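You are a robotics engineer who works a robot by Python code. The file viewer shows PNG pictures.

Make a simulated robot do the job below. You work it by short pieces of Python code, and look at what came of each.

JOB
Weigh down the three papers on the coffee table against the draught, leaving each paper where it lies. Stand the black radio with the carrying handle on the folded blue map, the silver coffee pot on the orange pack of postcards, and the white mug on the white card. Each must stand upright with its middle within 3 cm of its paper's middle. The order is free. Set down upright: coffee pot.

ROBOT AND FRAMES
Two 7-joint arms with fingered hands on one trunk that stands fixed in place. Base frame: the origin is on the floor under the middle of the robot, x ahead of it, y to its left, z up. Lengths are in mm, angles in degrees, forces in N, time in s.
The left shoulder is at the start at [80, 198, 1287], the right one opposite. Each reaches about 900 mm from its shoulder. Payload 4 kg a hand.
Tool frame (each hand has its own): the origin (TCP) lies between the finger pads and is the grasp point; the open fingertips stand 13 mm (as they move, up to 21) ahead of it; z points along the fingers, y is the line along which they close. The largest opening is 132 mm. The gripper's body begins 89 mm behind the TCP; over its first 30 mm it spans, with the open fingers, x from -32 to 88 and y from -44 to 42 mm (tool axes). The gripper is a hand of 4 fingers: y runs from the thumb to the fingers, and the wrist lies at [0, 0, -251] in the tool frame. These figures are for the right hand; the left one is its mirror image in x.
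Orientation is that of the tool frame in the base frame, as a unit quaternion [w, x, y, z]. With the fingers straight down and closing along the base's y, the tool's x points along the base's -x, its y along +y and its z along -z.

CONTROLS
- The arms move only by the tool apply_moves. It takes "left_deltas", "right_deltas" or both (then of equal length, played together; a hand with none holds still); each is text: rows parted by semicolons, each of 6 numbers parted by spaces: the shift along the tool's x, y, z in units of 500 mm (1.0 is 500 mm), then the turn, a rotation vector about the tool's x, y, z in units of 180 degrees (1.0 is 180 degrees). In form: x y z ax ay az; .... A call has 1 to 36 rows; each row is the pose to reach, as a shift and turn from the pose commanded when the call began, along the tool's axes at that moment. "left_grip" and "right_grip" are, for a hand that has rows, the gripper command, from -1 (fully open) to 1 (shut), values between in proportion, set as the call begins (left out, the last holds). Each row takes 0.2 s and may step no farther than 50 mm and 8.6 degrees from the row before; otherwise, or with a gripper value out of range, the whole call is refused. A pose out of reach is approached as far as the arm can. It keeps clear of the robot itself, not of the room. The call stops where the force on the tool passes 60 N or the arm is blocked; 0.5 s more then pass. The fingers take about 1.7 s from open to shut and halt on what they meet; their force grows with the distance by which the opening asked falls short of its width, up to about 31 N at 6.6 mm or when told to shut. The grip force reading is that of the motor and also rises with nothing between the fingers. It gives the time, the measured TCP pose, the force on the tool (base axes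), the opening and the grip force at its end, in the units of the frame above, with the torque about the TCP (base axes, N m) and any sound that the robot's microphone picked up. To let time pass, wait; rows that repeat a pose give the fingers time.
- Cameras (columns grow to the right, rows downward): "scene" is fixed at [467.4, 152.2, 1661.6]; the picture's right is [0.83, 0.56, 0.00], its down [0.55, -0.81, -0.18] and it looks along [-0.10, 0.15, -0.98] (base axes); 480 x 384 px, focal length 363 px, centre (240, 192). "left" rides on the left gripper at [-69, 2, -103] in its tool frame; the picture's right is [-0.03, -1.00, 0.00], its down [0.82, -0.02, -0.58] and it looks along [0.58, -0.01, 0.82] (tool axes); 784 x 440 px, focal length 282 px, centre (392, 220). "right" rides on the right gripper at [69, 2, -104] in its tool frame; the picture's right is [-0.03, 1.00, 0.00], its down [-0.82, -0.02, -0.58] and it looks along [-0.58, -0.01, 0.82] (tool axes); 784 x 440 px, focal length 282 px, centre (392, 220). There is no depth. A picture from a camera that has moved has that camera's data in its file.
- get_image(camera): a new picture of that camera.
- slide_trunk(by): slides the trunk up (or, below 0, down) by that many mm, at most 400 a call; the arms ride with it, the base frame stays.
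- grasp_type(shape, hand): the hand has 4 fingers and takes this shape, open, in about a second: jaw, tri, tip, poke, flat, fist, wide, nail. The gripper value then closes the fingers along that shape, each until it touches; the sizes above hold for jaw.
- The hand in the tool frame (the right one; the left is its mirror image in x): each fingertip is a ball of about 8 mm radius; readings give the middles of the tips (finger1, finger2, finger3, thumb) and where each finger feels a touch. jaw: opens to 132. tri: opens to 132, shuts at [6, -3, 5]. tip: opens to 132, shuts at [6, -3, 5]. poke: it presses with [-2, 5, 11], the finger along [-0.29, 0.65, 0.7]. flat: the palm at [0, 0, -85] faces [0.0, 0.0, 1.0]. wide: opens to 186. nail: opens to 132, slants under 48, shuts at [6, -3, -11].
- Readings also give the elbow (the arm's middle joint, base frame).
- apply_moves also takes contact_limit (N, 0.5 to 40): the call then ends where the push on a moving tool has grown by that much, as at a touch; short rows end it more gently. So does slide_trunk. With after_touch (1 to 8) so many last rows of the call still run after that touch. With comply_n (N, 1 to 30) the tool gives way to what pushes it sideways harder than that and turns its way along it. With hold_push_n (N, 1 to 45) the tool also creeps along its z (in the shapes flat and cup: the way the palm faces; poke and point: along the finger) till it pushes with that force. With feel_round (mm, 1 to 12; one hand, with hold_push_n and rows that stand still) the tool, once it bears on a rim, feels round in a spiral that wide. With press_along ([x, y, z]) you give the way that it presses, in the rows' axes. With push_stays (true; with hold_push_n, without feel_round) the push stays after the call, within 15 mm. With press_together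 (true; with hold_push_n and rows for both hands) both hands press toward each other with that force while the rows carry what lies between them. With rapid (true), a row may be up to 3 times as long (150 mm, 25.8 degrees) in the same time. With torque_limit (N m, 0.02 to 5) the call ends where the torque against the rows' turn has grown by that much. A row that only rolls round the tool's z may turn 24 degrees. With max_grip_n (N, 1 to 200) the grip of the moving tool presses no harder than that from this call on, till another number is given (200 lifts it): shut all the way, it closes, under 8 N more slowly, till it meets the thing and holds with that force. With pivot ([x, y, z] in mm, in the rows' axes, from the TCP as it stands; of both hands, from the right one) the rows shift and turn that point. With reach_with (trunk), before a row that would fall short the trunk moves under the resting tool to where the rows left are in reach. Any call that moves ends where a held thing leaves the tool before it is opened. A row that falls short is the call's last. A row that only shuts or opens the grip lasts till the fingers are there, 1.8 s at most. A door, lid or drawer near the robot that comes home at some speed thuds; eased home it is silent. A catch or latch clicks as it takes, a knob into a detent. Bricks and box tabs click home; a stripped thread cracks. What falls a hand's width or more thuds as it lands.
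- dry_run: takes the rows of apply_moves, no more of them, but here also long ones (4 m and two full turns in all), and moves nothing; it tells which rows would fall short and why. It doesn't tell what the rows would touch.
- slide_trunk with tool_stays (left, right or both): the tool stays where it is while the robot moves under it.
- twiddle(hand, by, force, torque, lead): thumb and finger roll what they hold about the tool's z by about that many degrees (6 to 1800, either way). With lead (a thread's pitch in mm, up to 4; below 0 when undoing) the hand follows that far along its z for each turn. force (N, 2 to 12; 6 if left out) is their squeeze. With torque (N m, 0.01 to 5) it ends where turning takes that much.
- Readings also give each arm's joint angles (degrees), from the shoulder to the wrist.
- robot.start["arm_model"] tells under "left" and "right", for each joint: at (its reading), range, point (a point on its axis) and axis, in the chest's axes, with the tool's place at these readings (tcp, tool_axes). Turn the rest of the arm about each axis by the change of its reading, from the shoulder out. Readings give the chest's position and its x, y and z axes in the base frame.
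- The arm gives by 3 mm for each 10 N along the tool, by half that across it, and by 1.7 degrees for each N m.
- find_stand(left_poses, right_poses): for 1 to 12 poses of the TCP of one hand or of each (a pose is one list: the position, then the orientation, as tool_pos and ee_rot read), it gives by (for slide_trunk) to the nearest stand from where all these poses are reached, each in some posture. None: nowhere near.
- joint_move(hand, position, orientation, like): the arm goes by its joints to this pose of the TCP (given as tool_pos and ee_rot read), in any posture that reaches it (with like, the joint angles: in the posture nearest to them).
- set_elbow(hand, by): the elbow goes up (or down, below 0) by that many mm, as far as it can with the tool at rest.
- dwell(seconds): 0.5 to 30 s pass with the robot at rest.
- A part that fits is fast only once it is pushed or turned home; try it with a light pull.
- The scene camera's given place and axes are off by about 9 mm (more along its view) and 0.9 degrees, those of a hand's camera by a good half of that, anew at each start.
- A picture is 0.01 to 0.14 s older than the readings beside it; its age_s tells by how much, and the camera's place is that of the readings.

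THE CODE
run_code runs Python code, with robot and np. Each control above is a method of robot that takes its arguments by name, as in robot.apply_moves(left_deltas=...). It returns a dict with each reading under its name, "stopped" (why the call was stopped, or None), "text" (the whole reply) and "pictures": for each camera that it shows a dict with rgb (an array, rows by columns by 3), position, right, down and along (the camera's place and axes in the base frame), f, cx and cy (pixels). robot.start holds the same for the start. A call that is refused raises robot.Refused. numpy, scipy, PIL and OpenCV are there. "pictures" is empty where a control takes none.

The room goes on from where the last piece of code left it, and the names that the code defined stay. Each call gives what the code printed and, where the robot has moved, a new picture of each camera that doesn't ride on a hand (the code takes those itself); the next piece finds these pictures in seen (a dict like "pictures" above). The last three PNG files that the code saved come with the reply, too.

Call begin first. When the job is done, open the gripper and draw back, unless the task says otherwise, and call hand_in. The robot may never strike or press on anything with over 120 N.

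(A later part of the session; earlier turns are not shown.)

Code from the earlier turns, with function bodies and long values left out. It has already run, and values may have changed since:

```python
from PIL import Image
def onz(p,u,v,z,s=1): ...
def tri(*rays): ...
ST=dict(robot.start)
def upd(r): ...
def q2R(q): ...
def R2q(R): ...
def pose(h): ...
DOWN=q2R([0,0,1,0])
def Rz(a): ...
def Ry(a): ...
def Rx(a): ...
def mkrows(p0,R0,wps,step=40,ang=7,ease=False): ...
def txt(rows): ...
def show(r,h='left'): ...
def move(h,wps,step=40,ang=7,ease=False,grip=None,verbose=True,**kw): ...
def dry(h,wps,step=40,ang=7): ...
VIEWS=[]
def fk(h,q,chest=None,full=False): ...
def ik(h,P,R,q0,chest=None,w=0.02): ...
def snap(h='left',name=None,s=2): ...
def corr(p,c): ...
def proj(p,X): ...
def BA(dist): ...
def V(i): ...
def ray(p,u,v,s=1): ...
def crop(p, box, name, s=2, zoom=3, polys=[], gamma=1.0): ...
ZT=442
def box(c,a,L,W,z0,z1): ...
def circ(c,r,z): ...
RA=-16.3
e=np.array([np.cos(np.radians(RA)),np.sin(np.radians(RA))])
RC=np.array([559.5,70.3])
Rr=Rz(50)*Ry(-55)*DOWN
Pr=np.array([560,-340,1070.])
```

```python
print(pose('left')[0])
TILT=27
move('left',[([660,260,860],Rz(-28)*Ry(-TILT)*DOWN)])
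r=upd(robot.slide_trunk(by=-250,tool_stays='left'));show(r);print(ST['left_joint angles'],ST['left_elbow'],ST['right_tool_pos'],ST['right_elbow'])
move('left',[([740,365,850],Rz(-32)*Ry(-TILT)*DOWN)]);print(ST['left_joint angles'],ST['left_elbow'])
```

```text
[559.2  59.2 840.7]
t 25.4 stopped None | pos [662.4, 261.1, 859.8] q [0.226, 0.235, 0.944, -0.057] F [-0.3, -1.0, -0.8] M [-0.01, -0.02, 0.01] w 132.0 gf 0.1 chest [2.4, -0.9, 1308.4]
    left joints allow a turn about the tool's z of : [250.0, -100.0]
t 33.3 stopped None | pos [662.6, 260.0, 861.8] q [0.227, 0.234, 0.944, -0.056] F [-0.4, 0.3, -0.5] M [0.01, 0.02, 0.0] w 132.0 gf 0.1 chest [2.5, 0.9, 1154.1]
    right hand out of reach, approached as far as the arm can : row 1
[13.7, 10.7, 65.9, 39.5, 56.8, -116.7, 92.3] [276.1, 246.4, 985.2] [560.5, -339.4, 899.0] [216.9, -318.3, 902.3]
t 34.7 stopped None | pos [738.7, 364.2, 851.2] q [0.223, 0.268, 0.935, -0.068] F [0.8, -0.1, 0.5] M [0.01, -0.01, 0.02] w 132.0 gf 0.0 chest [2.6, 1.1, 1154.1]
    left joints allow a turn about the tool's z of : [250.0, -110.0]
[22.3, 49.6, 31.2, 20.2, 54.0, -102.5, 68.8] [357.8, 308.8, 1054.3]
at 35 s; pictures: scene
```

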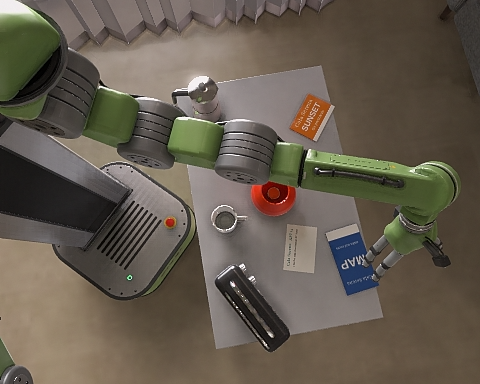

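```python
r=upd(robot.slide_trunk(by=-200));print(r['text'])
for a,t,z in((-33,27,584),(-36,27,584),(-30,25,584),(-33,27,660)):
    print(a,t,z);dry('left',[([747,369,z],Rz(a)*Ry(-t)*DOWN)],step=10)
snap();snap('right')
```

```text
time_s: 37.6
left_tool_pos: [739.8, 365.2, 650.5]
left_ee_rot: [0.223, 0.268, 0.935, -0.068]
left_ft_force: [-0.9, -0.1, 0.0]
left_moment: [-0.03, 0.02, 0.04]
left_grip_width: 132.0
left_grip_force: 0.0
left_shape: jaw
left_fingertips: [[-17.9, 73.6, 5.3], [18.5, 73.9, 5.0], [17.4, -74.1, 4.7], [-18.0, -74.1, 4.7]]
left_joint angles: [22.3, 49.9, 29.6, 21.7, 54.1, -102.7, 69.0]
left_elbow: [357.4, 311.7, 848.2]
right_tool_pos: [559.7, -339.6, 701.6]
right_ee_rot: [0.418, -0.376, 0.804, 0.194]
right_ft_force: [-0.4, -0.3, 0.4]
right_moment: [0.01, -0.01, 0.01]
right_grip_width: 131.9
right_grip_force: 0.1
right_shape: jaw
right_fingertips: [[18.4, 74.6, 5.3], [-17.7, 73.3, 4.2], [-18.6, -73.5, 5.0], [18.1, -73.1, 4.5]]
right_joint angles: [40.9, 12.5, 34.9, 76.9, 114.8, -140.8, -97.0]
right_elbow: [218.5, -321.3, 704.8]
trunk travel left (down, up): [-363.0, 477.0]
chest position: [1.6, -0.3, 954.5]
chest axes: [[1.0, 0.0, -0.0029], [0.0, 1.0, 0.0001], [0.0029, -0.0001, 1.0]]
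-33 27 584
every row is in reach
left fingertips at the last pose, as now bent (base frame): [[803.0, 421.0, 588.0], [776.0, 439.0, 572.0], [695.0, 315.0, 571.0], [722.0, 297.0, 587.0]]
-36 27 584
every row is in reach
left fingertips at the last pose, as now bent (base frame): [[805.0, 418.0, 588.0], [779.0, 437.0, 572.0], [693.0, 317.0, 571.0], [718.0, 299.0, 587.0]]
-30 25 584
every row is in reach
left fingertips at the last pose, as now bent (base frame): [[800.0, 424.0, 587.0], [772.0, 440.0, 572.0], [698.0, 312.0, 571.0], [726.0, 296.0, 587.0]]
-33 27 660
every row is in reach
left fingertips at the last pose, as now bent (base frame): [[802.0, 421.0, 664.0], [776.0, 438.0, 648.0], [695.0, 314.0, 647.0], [722.0, 297.0, 663.0]]
view 8 [755.3 360.9 775.8] [-0.13, 0.058, -0.99] tcp [739.8 365.2 650.5] []
view 9 [ 477.3 -433.7  703.4] [0.653, 0.757, 0.006] tcp [ 559.7 -339.6  701.6] []
at 38 s; pictures: scene, v8.png, v9.png
```

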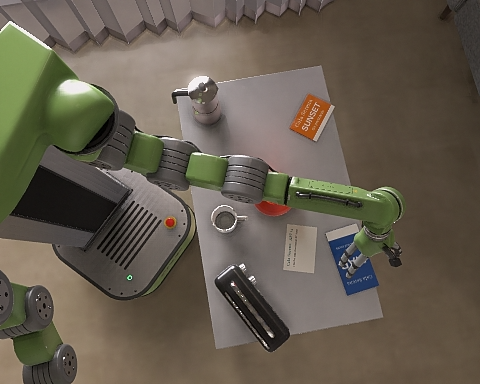

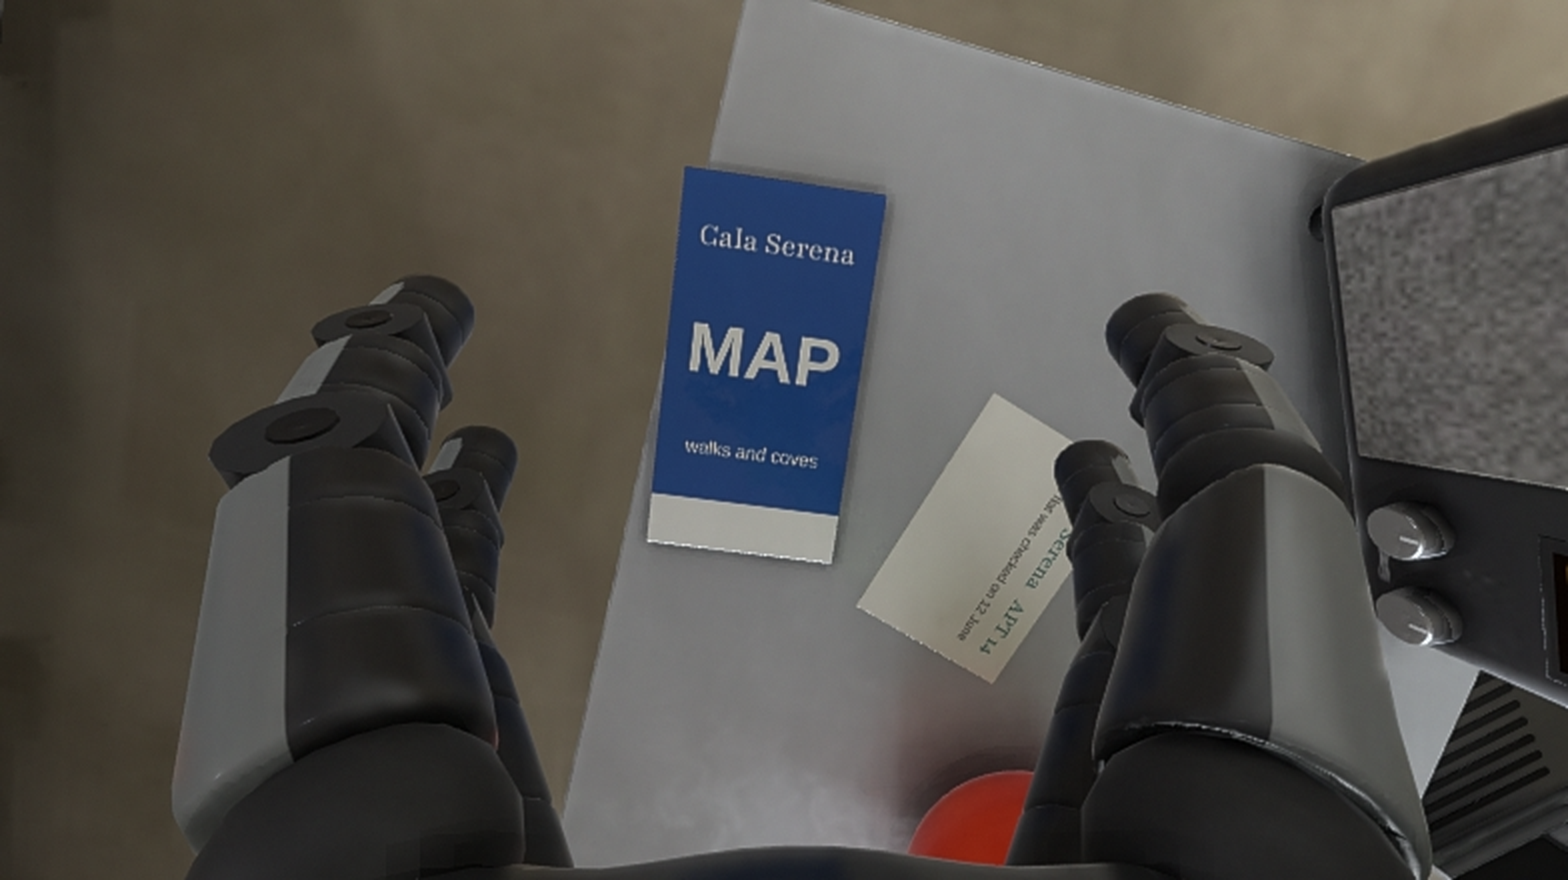

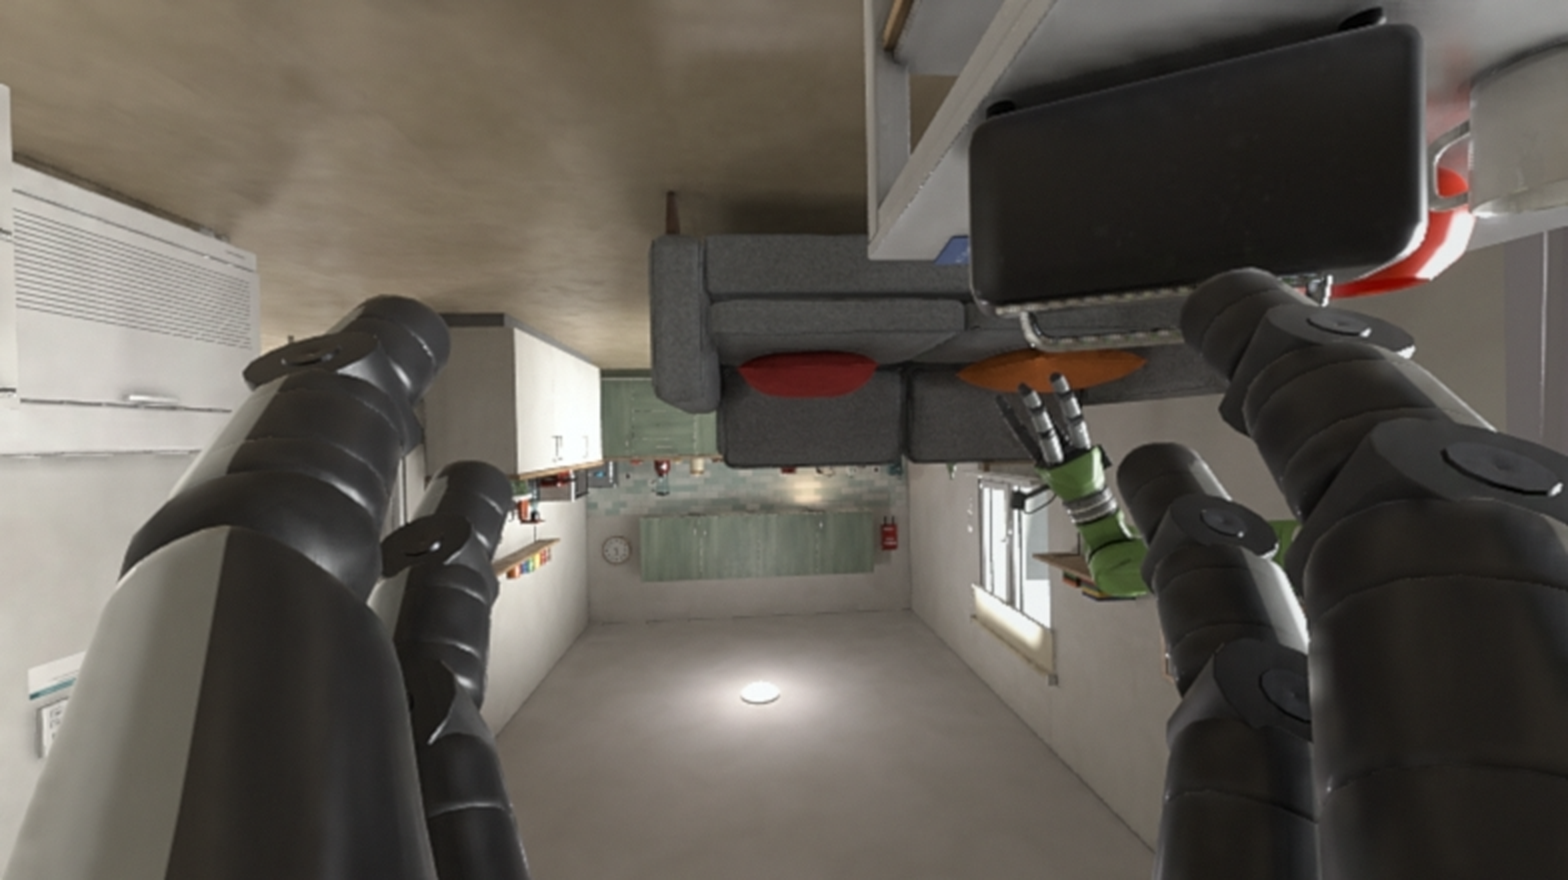

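```python
def loc(P,c=RC,a=RA):
    d=np.array(P[:2])-c;e=np.array([np.cos(np.radians(a)),np.sin(np.radians(a))]);return np.array([d@e,d@[-e[1],e[0]]])
print(loc(onz(VIEWS[9],1000,103,443,2)),loc(onz(VIEWS[9],1362,14,443,2)),loc(onz(V(8),1310,222,443,2)))
Mz=[onz(V(8),u,v,446,2) for u,v in((648,541),(831,563),(886,195),(685,167))];print(np.array(Mz),np.mean(Mz,0))
print([onz(V(8),u,v,443,2) for u,v in((857,606),(991,683),(995,393))])
B=box(RC,RA,240,76,ZT,605)+[[np.r_[RC-85*e,627],np.r_[RC+85*e,627]]]
crop(VIEWS[9],(940,0,1460,380),'a.png',polys=B,gamma=0.6,zoom=2)
crop(V(8),(1240,80,1568,720),'b.png',polys=B,gamma=0.6,zoom=1)
for a,t,z in((-38,27,584),(-38,25,584),(-38,29,584),(-38,27,650)):
    print(a,t,z);dry('left',[([751,372,z],Rz(a)*Ry(-t)*DOWN)],step=10)
    print(ik('left',np.array([751,372,z]),Rz(a)*Ry(-t)*DOWN,ST['left_joint angles']))
```

```text
[ 87.9 -27.3] [-126.   -28.2] [104.1  24.1]
[[702.1 482.2 446. ]
 [634.  396.1 446. ]
 [800.3 264.6 446. ]
 [868.4 351.5 446. ]] [751.2 373.6 446. ]
[array([600.9, 396.5, 443. ]), array([512.7, 349.7, 443. ]), array([672.7, 262.6, 443. ])]
-38 27 584
every row is in reach
left fingertips at the last pose, as now bent (base frame): [[811.0, 419.0, 588.0], [786.0, 439.0, 572.0], [695.0, 322.0, 571.0], [720.0, 303.0, 587.0]]
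(array([ 22.9,  75.2,  -9.8,  18.5,  49.3, -85.2,  48.6]), np.float64(0.33725449540222974), np.float64(0.08308547450490886))
-38 25 584
every row is in reach
left fingertips at the last pose, as now bent (base frame): [[811.0, 419.0, 587.0], [785.0, 439.0, 572.0], [694.0, 323.0, 571.0], [720.0, 302.0, 587.0]]
(array([ 22.2,  76.9, -11.6,  18.7,  47.4, -85.4,  49.9]), np.float64(1.7544949339835136), np.float64(0.4375460440958821))
-38 29 584
every row is in reach
left fingertips at the last pose, as now bent (base frame): [[811.0, 419.0, 589.0], [786.0, 439.0, 571.0], [695.0, 322.0, 570.0], [720.0, 303.0, 588.0]]
(array([ 23.5,  68.4,  -0.9,  18.2,  51.6, -86.5,  48.7]), np.float64(0.05292471656247188), np.float64(0.012270641122508665))
-38 27 650
every row is in reach
left fingertips at the last pose, as now bent (base frame): [[811.0, 419.0, 654.0], [785.0, 439.0, 638.0], [694.0, 322.0, 637.0], [720.0, 302.0, 653.0]]
(array([ 22.9,  64.6,  12.9,  17.7,  53.7, -98.6,  58.7]), np.float64(0.013816032557911962), np.float64(0.0033005601681984835))
at 38 s; pictures: scene, a.png, b.png
```

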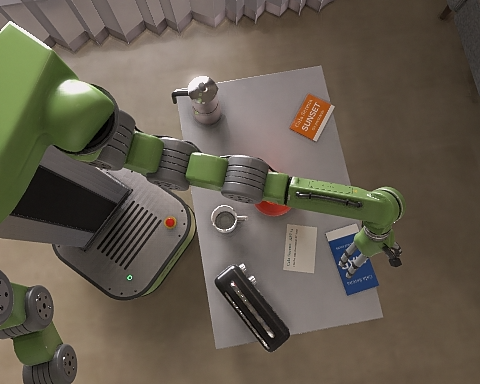

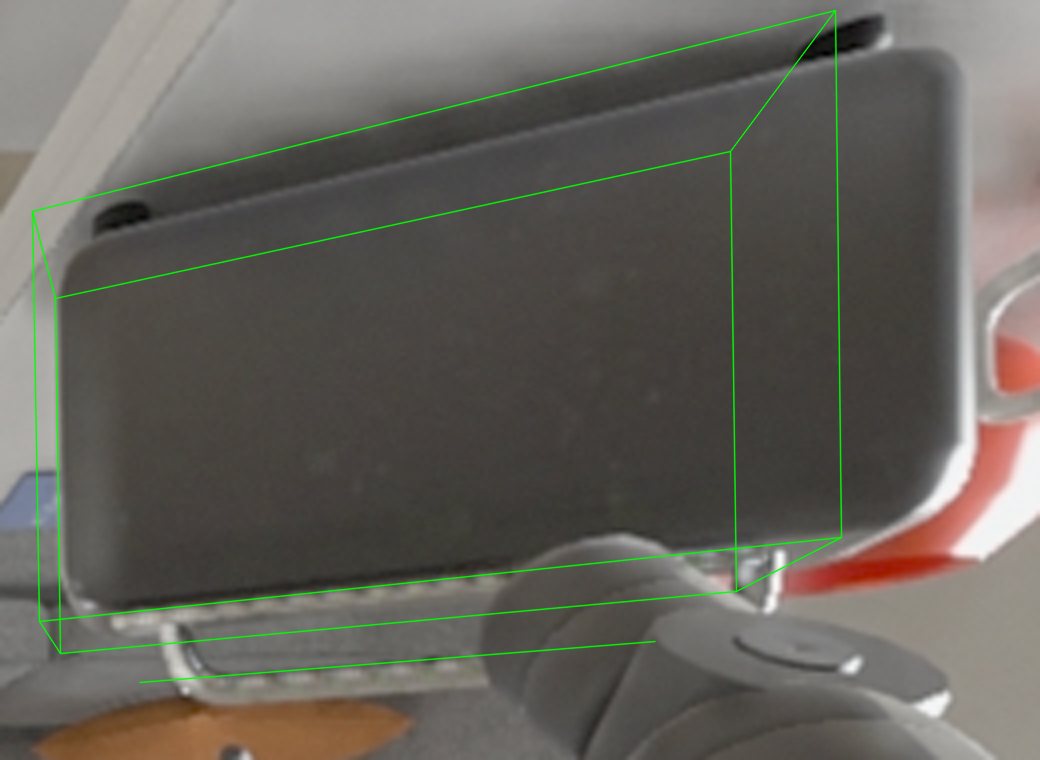

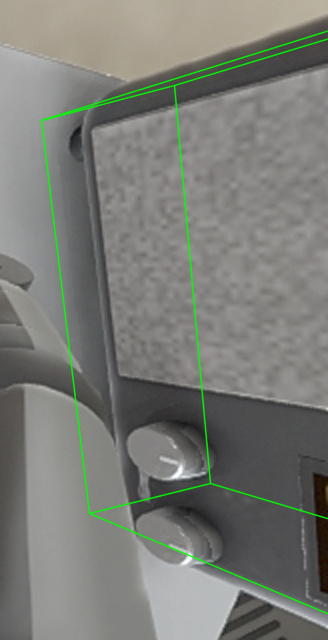

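```python
TILT=28
Rp=Rz(RA)*Ry(-TILT)*DOWN
move('left',[([720,330,730],Rz(-30)*Ry(-TILT)*DOWN),([*RC,730],Rp)],step=30)
move('left',[([*RC,680],Rp)],step=20)
print(ST['left_joint angles'],ST['left_elbow'])
q=snap();p=V(len(VIEWS)-1)
crop(p,(0,0,1568,880),'v10.png',polys=B,gamma=0.7,zoom=1);snap('right')
```

```text
t 40.8 stopped None | pos [559.1, 69.8, 727.9] q [0.241, 0.139, 0.96, -0.03] F [-0.5, 0.5, 0.4] M [-0.02, 0.02, -0.01] w 132.0 gf 0.0 chest [2.1, -1.6, 946.5]
    left joints allow a turn about the tool's z of : [330.0, -40.0]
t 41.9 stopped None | pos [557.2, 68.0, 680.1] q [0.24, 0.138, 0.96, -0.037] F [0.2, 0.5, 0.5] M [-0.03, 0.04, 0.0] w 132.0 gf 0.0 chest [1.1, -1.7, 941.0]
    left joints allow a turn about the tool's z of : [330.0, -40.0]
[-14.6, -18.9, 83.2, 64.1, 44.9, -124.8, 132.5] [186.9, 167.2, 742.3]
view 10 [569.3  66.9 804.4] [-0.126, 0.017, -0.992] tcp [557.2  68.  680.1] []
view 11 [ 479.8 -433.7  700.8] [0.654, 0.757, 0.003] tcp [ 560.  -339.1  699.5] []
at 42 s; pictures: scene, v10.png, v11.png
```

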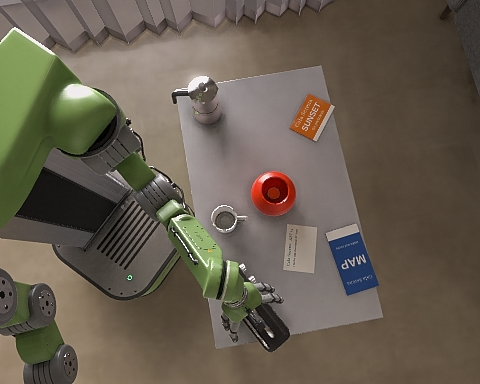

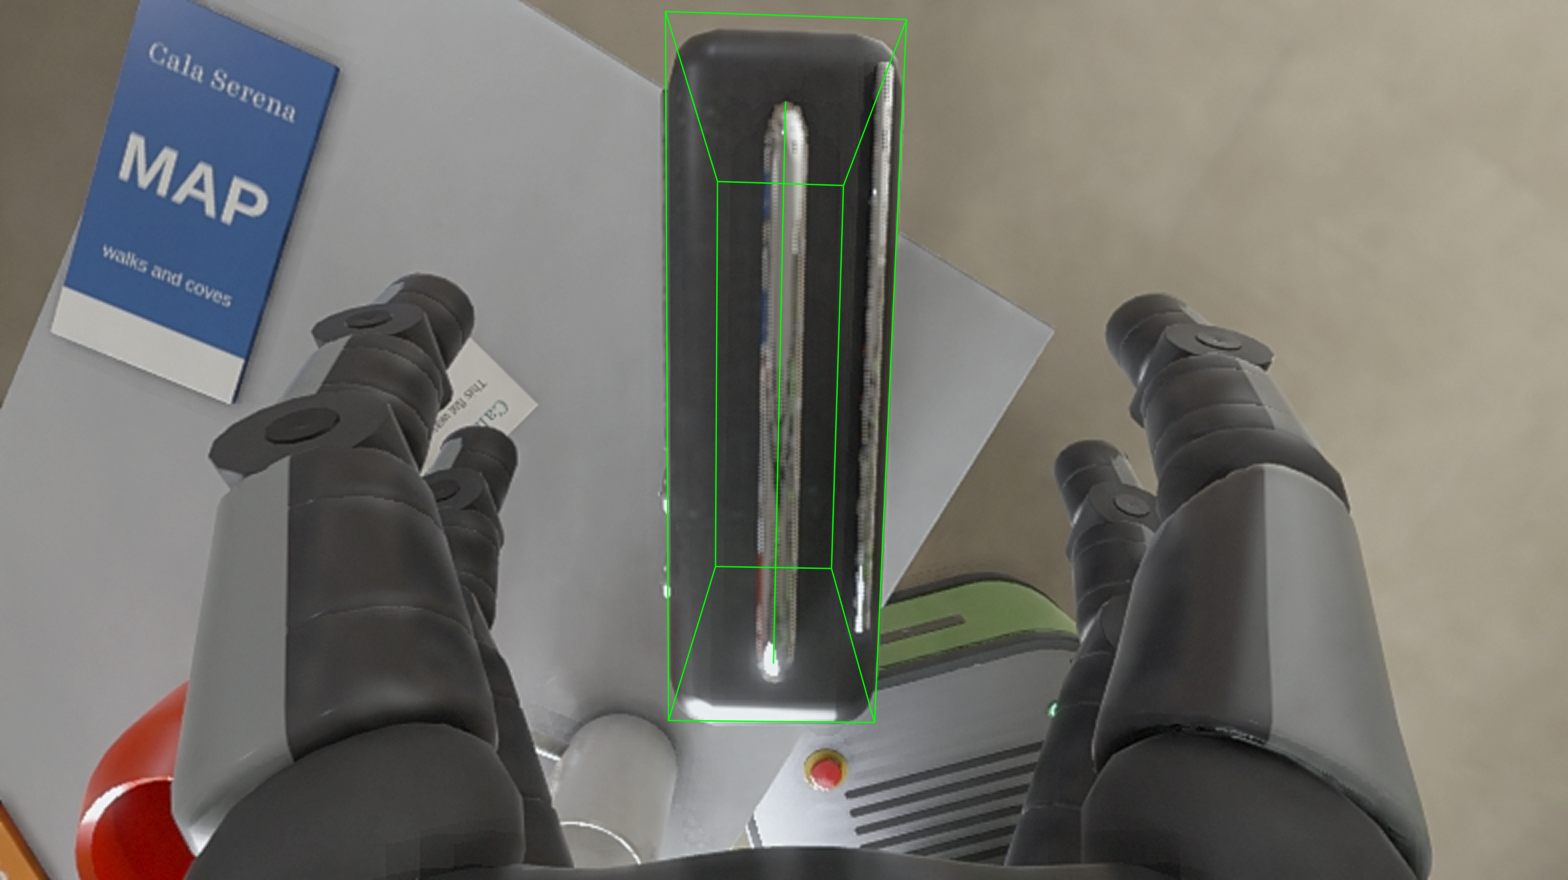

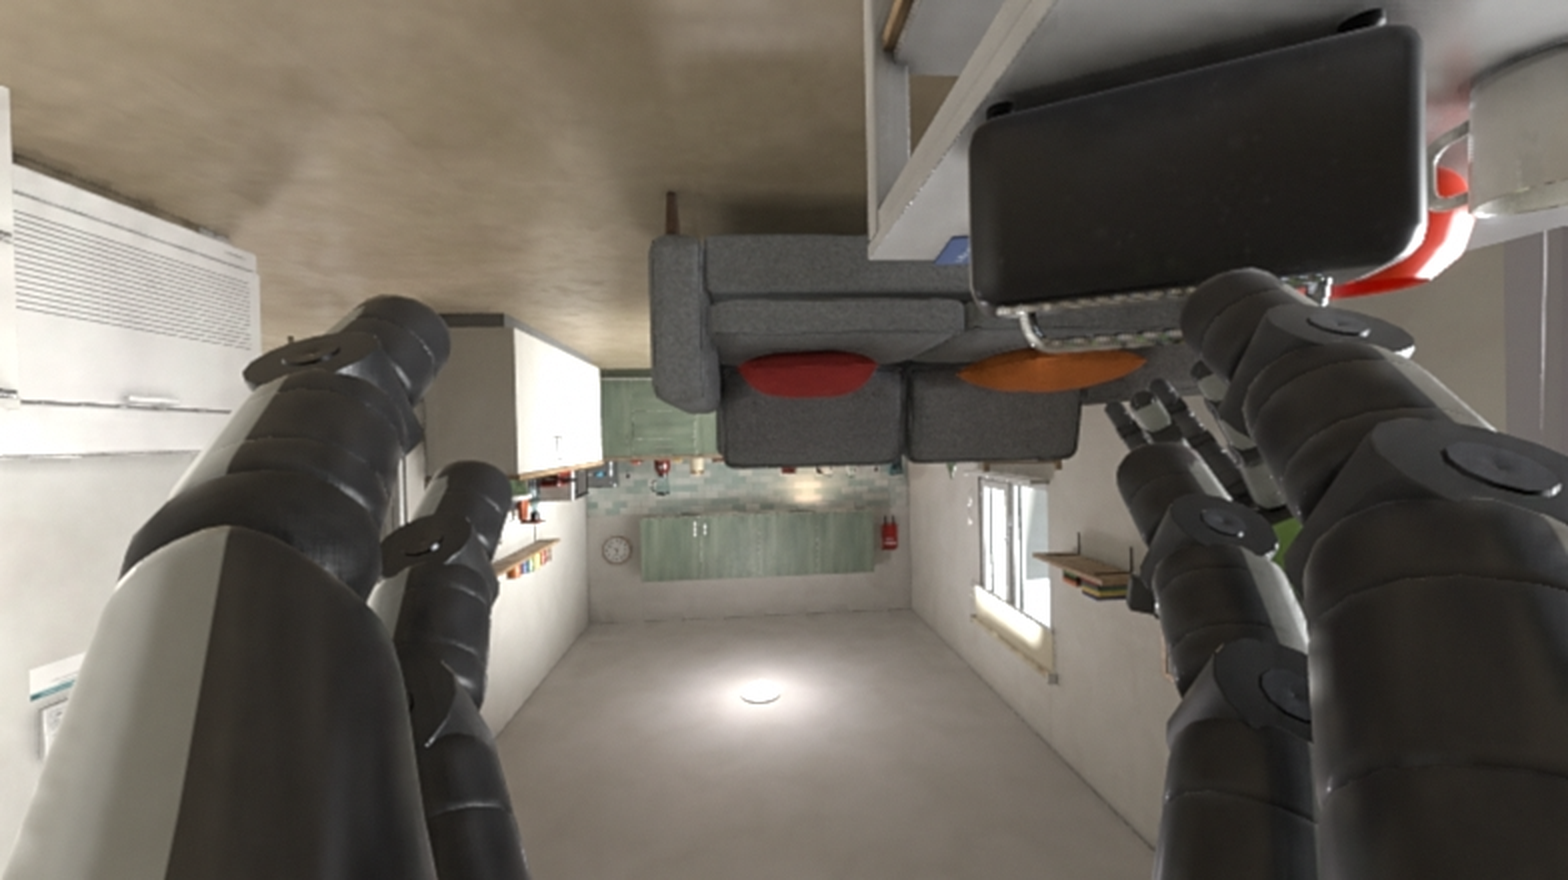

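```python
RC=np.array([557.3,70.8])
move('right',[([570,-330,690],Rz(68)*Ry(-55)*DOWN)])
move('left',[([*RC,620],Rp)],step=20)
move('left',[([*RC,583],Rp)],step=8,contact_limit=4)
print(ST['left_joint angles'],ST['left_elbow'])
snap();q=snap('right')
Image.fromarray(q['rgb'][::-1,::-1]).resize((1568,880),Image.LANCZOS).save('v%d.png'%(len(VIEWS)-1))
```

```text
t 43.1 stopped None | pos [570.6, -330.6, 689.0] q [0.385, -0.495, 0.735, 0.259] F [-0.5, -0.7, -0.4] M [-0.03, -0.01, 0.02] w 131.9 gf 0.1 chest [1.0, -1.7, 941.0]
    right joints allow a turn about the tool's z of : [300.0, -80.0]
t 44.2 stopped None | pos [557.5, 72.3, 618.7] q [0.24, 0.138, 0.96, -0.037] F [-0.3, -0.4, 0.7] M [0.0, 0.01, 0.0] w 132.0 gf 0.2 chest [1.2, -1.7, 941.0]
    left joints allow a turn about the tool's z of : [310.0, -50.0]
t 46.0 stopped None | pos [558.7, 69.6, 585.6] q [0.236, 0.135, 0.962, -0.034] F [-0.4, -0.1, 0.9] M [-0.02, -0.05, 0.01] w 132.0 gf 0.0 chest [1.2, -1.7, 941.0]
    left joints allow a turn about the tool's z of : [300.0, -50.0]
[-14.5, -21.9, 71.4, 67.3, 35.3, -108.3, 123.5] [166.8, 174.8, 701.7]
view 12 [573.2  68.3 708.4] [-0.133, 0.024, -0.991] tcp [558.7  69.6 585.6] []
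view 13 [ 520.8 -444.1  690.3] [0.392, 0.92, 0.008] tcp [ 570.9 -330.   689. ] []
at 46 s; pictures: scene, v12.png, v13.png
```

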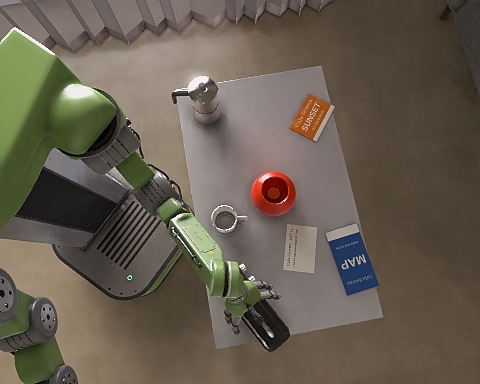

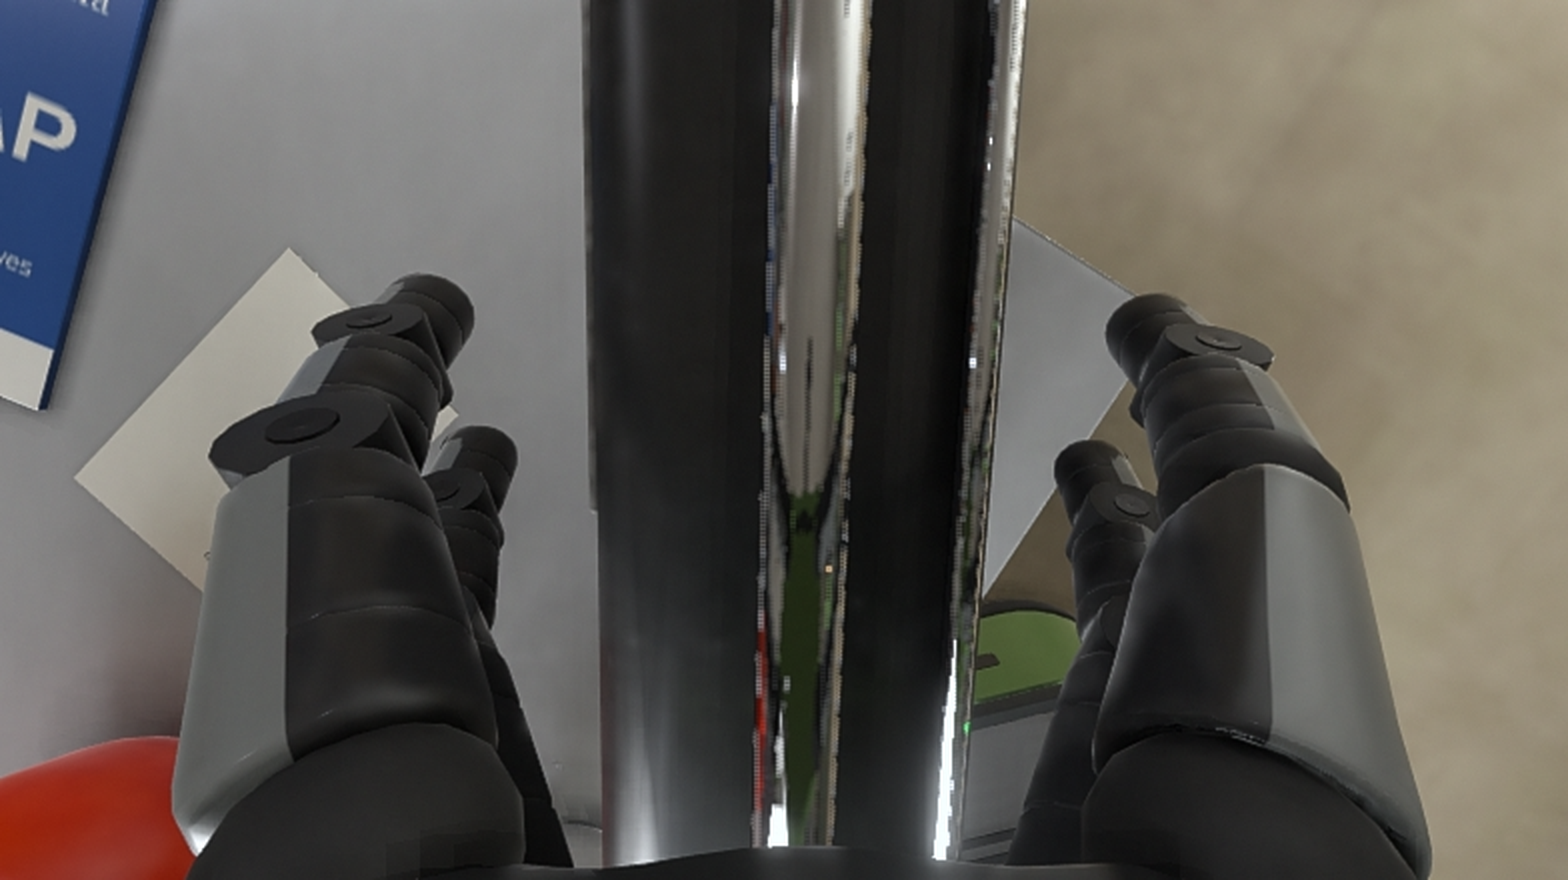

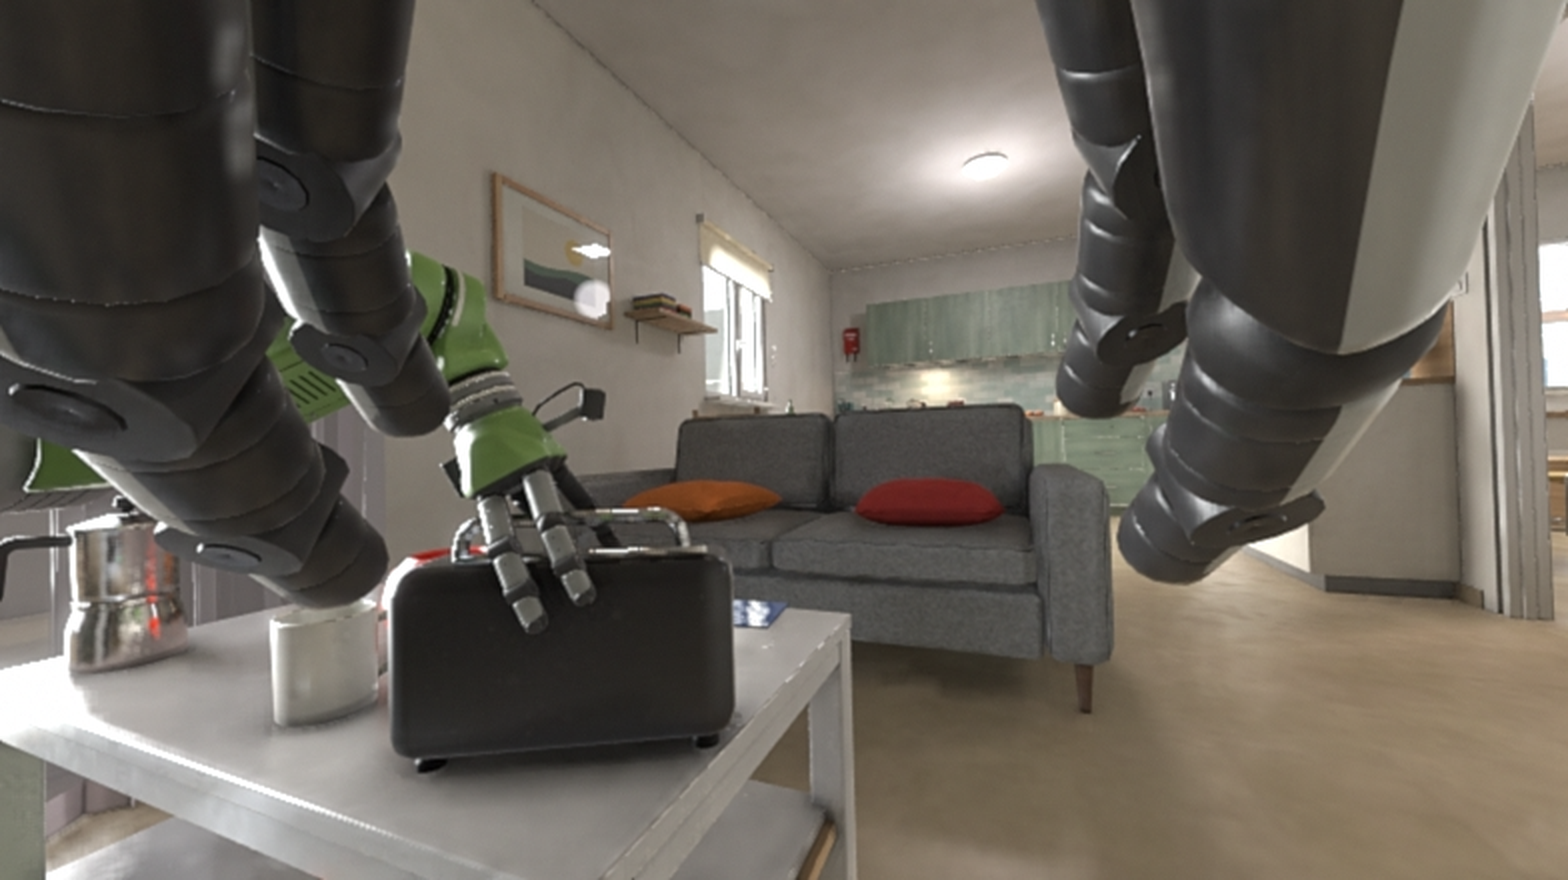

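```python
def snapR():
    q=snap('right');Image.fromarray(q['rgb'][::-1,::-1]).resize((1568,880),Image.LANCZOS).save('v%d.png'%(len(VIEWS)-1));return q
def rel(h,d,**kw):
    p,R=pose(h);return move(h,[(p+np.array(d,float),R)],**kw)
def grip(h,g,n=1,**kw):
    r=upd(robot.apply_moves(**{h+'_deltas':'; '.join(['0 0 0 0 0 0']*n),h+'_grip':g},**kw));show(r,h);print(ST[h+'_fingertips']);return r
rel('left',[-1,-0.5,-7],step=4,contact_limit=4)
grip('left',-0.45)
r=grip('left',1,n=6)
print(r['text'])
snap();snapR()
```

```text
t 46.8 stopped None | pos [556.4, 71.3, 578.0] q [0.236, 0.135, 0.962, -0.034] F [0.0, 0.8, 0.2] M [-0.03, 0.04, 0.01] w 132.0 gf 0.1 chest [1.2, -1.7, 941.0]
    left joints allow a turn about the tool's z of : [300.0, -50.0]
t 48.3 stopped None | pos [556.4, 71.2, 578.1] q [0.236, 0.135, 0.962, -0.034] F [0.3, 0.2, -0.2] M [-0.02, 0.0, 0.02] w 91.7 gf 0.0 chest [1.1, -1.7, 941.0]
    left_mean force : [0.05, -0.16, -0.12]
    right_mean force : [0.08, 0.09, 0.07]
    left joints allow a turn about the tool's z of : [300.0, -50.0]
[[-17.9, 55.8, 4.9], [18.6, 55.9, 4.3], [17.8, -57.3, 5.5], [-17.8, -54.6, 5.2]]
t 50.1 stopped None | pos [556.6, 71.1, 577.7] q [0.236, 0.135, 0.962, -0.034] F [0.5, 0.6, -0.2] M [0.05, 0.02, -0.02] w 78.0 gf 30.5 chest [1.3, -1.7, 941.0]
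    left_mean force : [0.33, -0.34, -0.16]
    left_touch : [[-17.5, 41.1, 5.3], [18.7, 41.8, 5.2], [18.5, -43.4, 5.0], [-17.9, -43.8, 4.7]]
    right_mean force : [0.05, -0.11, 0.13]
    left joints allow a turn about the tool's z of : [300.0, -50.0]
[[-18.0, 45.5, 5.2], [18.3, 45.8, 5.2], [17.7, -48.2, 5.3], [-17.7, -49.2, 5.1]]
time_s: 50.1
left_tool_pos: [556.6, 71.1, 577.7]
left_ee_rot: [0.236, 0.135, 0.962, -0.034]
left_ft_force: [0.5, 0.6, -0.2]
left_mean force: [0.33, -0.34, -0.16]
left_moment: [0.05, 0.02, -0.02]
left_grip_width: 78.0
left_grip_force: 30.5
left_shape: jaw
left_fingertips: [[-18.0, 45.5, 5.2], [18.3, 45.8, 5.2], [17.7, -48.2, 5.3], [-17.7, -49.2, 5.1]]
left_touch: [[-17.5, 41.1, 5.3], [18.7, 41.8, 5.2], [18.5, -43.4, 5.0], [-17.9, -43.8, 4.7]]
left_joint angles: [-14.6, -22.4, 70.6, 67.7, 34.6, -107.0, 122.9]
left_elbow: [163.1, 175.8, 700.5]
right_tool_pos: [571.0, -330.0, 688.9]
right_ee_rot: [0.384, -0.494, 0.736, 0.258]
right_ft_force: [0.1, -0.1, 0.5]
right_mean force: [0.05, -0.11, 0.13]
right_moment: [-0.01, 0.01, -0.02]
right_grip_width: 131.9
right_grip_force: 0.2
right_shape: jaw
right_fingertips: [[18.4, 74.6, 5.3], [-17.7, 73.3, 4.2], [-18.6, -73.5, 5.0], [18.1, -73.1, 4.5]]
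right_joint angles: [38.2, 22.8, 39.1, 53.1, 130.5, -157.8, -98.3]
right_elbow: [258.4, -341.5, 737.3]
left joints allow a turn about the tool's z of: [300.0, -50.0]
trunk travel left (down, up): [-350.0, 490.0]
chest position: [1.3, -1.7, 941.0]
chest axes: [[1.0, 0.0, -0.0023], [0.0, 1.0, 0.0011], [0.0023, -0.0011, 1.0]]
view 14 [571.   69.4 701.9] [-0.132, 0.024, -0.991] tcp [556.6  71.1 577.7] []
view 15 [ 520.9 -444.2  690.2] [0.392, 0.92, 0.008] tcp [ 571.  -330.   688.9] []
at 50 s; pictures: scene, v14.png, v15.png
```

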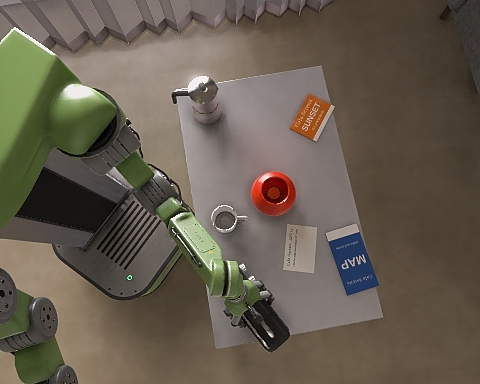

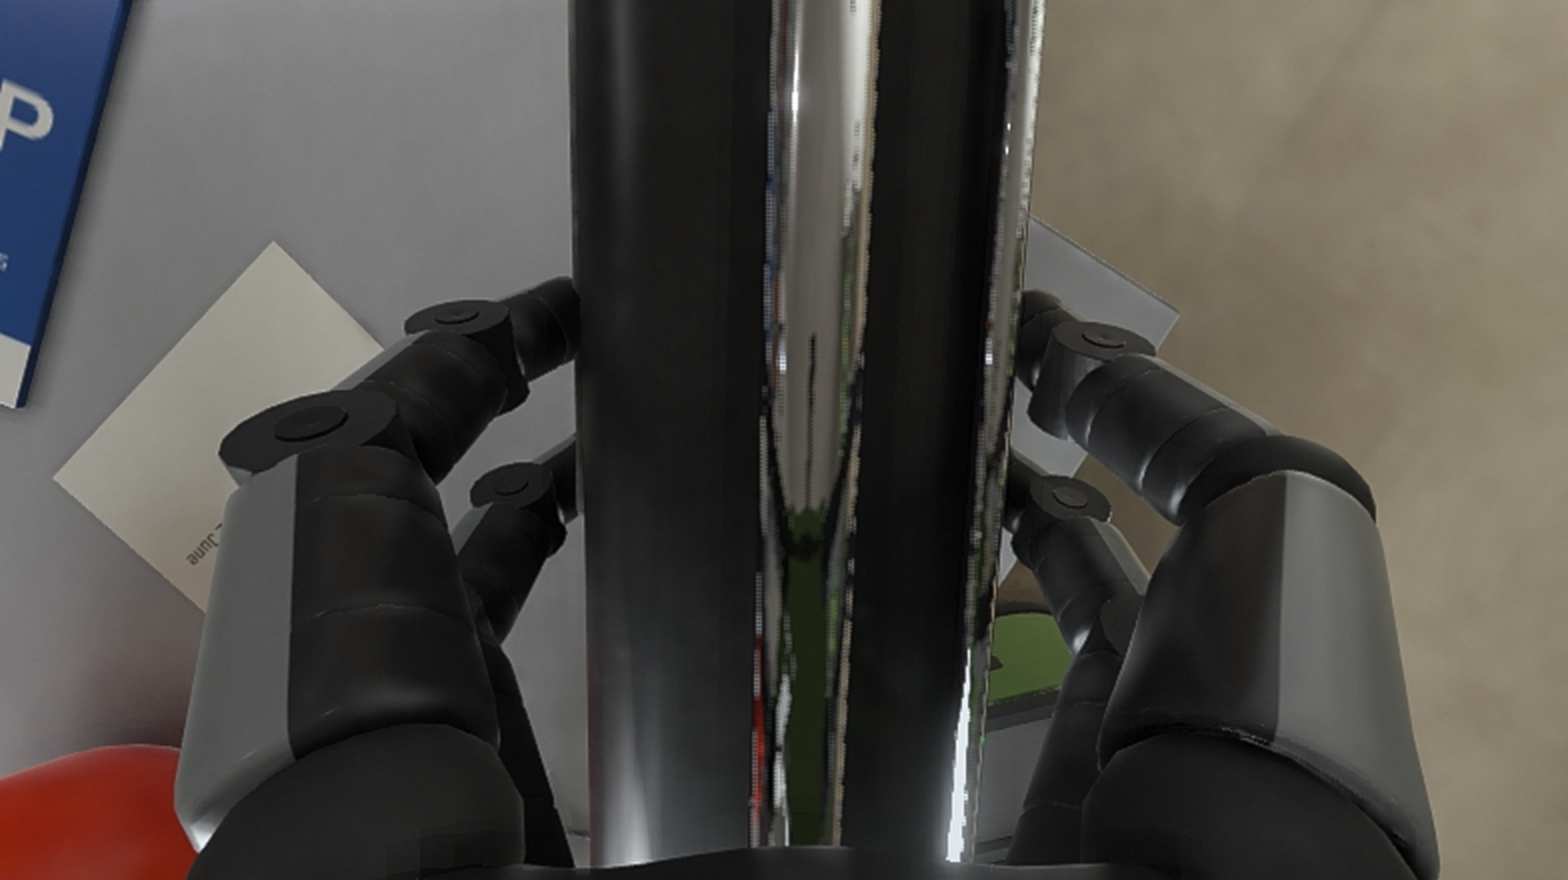

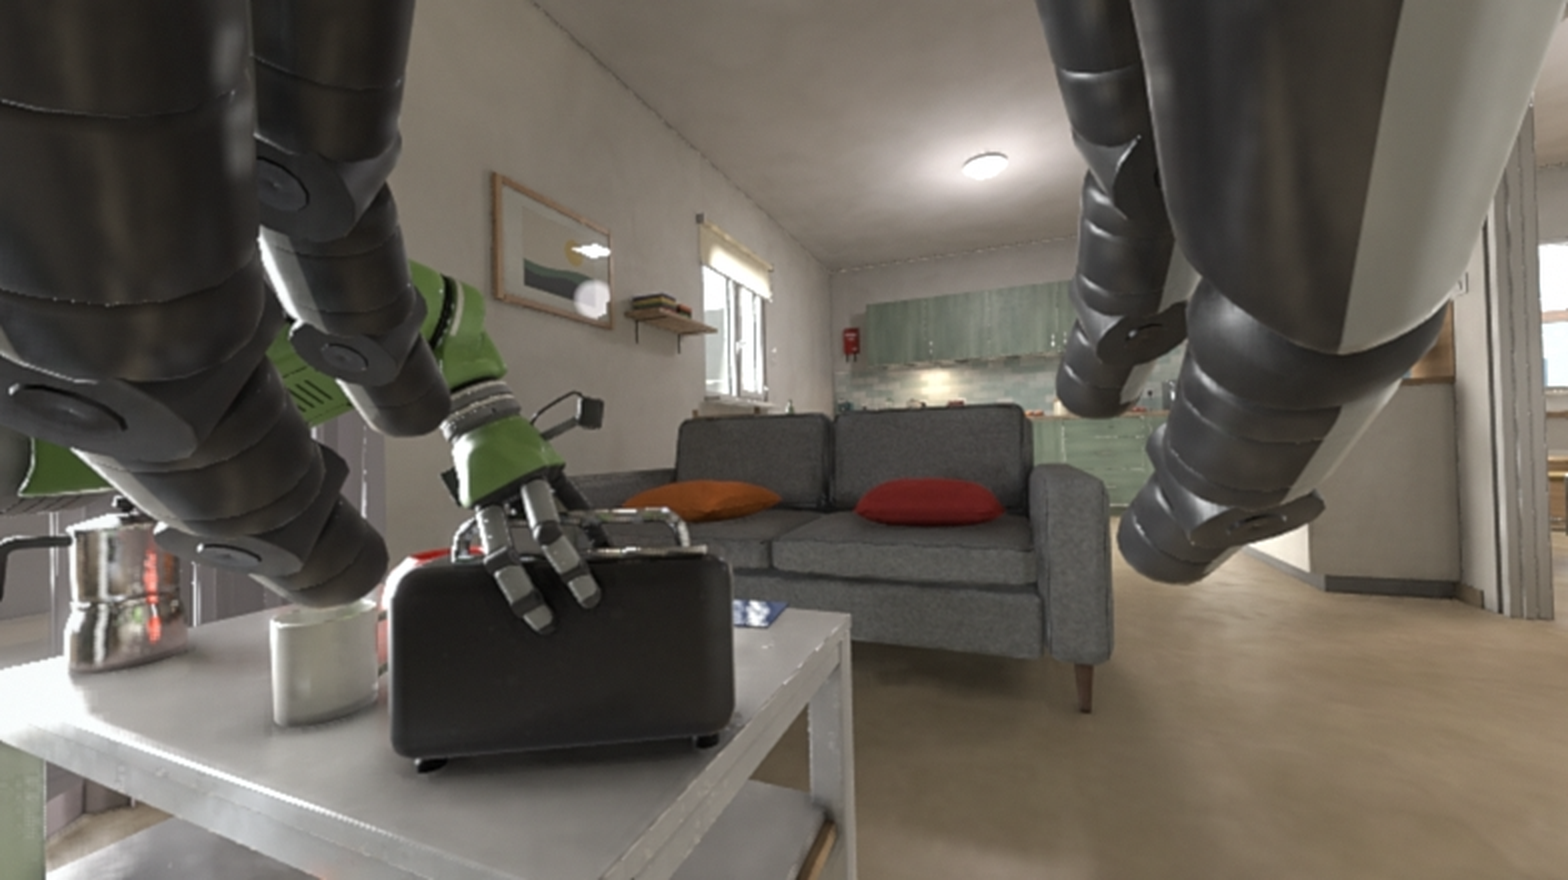

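```python
GP,GR=pose('left')
rel('left',[0,0,18],step=3)
r=upd(robot.dwell(seconds=1));show(r);print(ST['left_fingertips'])
snap();snapR()
```

```text
t 51.6 stopped None | pos [558.4, 72.3, 594.5] q [0.237, 0.135, 0.962, -0.034] F [0.1, 0.8, -11.3] M [-0.04, -0.08, -0.04] w 78.1 gf 30.5 chest [3.7, -0.6, 941.1]
    left_touch : [[-18.2, 41.6, 4.4], [17.0, 42.1, 5.5], [17.9, -43.9, 4.8], [-17.7, -44.5, 5.4]]
    left joints allow a turn about the tool's z of : [310.0, -50.0]
t 52.6 stopped None | pos [558.7, 71.8, 594.3] q [0.237, 0.135, 0.962, -0.034] F [-0.3, -0.8, -10.2] M [-0.02, -0.08, 0.02] w 78.1 gf 31.1 chest [3.8, -0.6, 941.1]
    left_mean force : [0.1, 0.13, -10.86]
    left_touch : [[-18.0, 42.1, 4.6], [18.0, 42.4, 5.3], [18.2, -44.4, 4.8], [-18.3, -43.8, 5.2]]
    right_mean force : [-0.02, 0.01, -0.09]
[[-18.0, 45.5, 5.2], [18.3, 45.8, 5.2], [17.7, -48.2, 5.3], [-17.7, -49.2, 5.1]]
view 16 [570.9  71.1 718.1] [-0.133, 0.022, -0.991] tcp [558.7  71.8 594.3] []
view 17 [ 521.3 -444.1  689.9] [0.392, 0.92, 0.008] tcp [ 571.4 -329.9  688.7] []
at 53 s; pictures: scene, v16.png, v17.png
```

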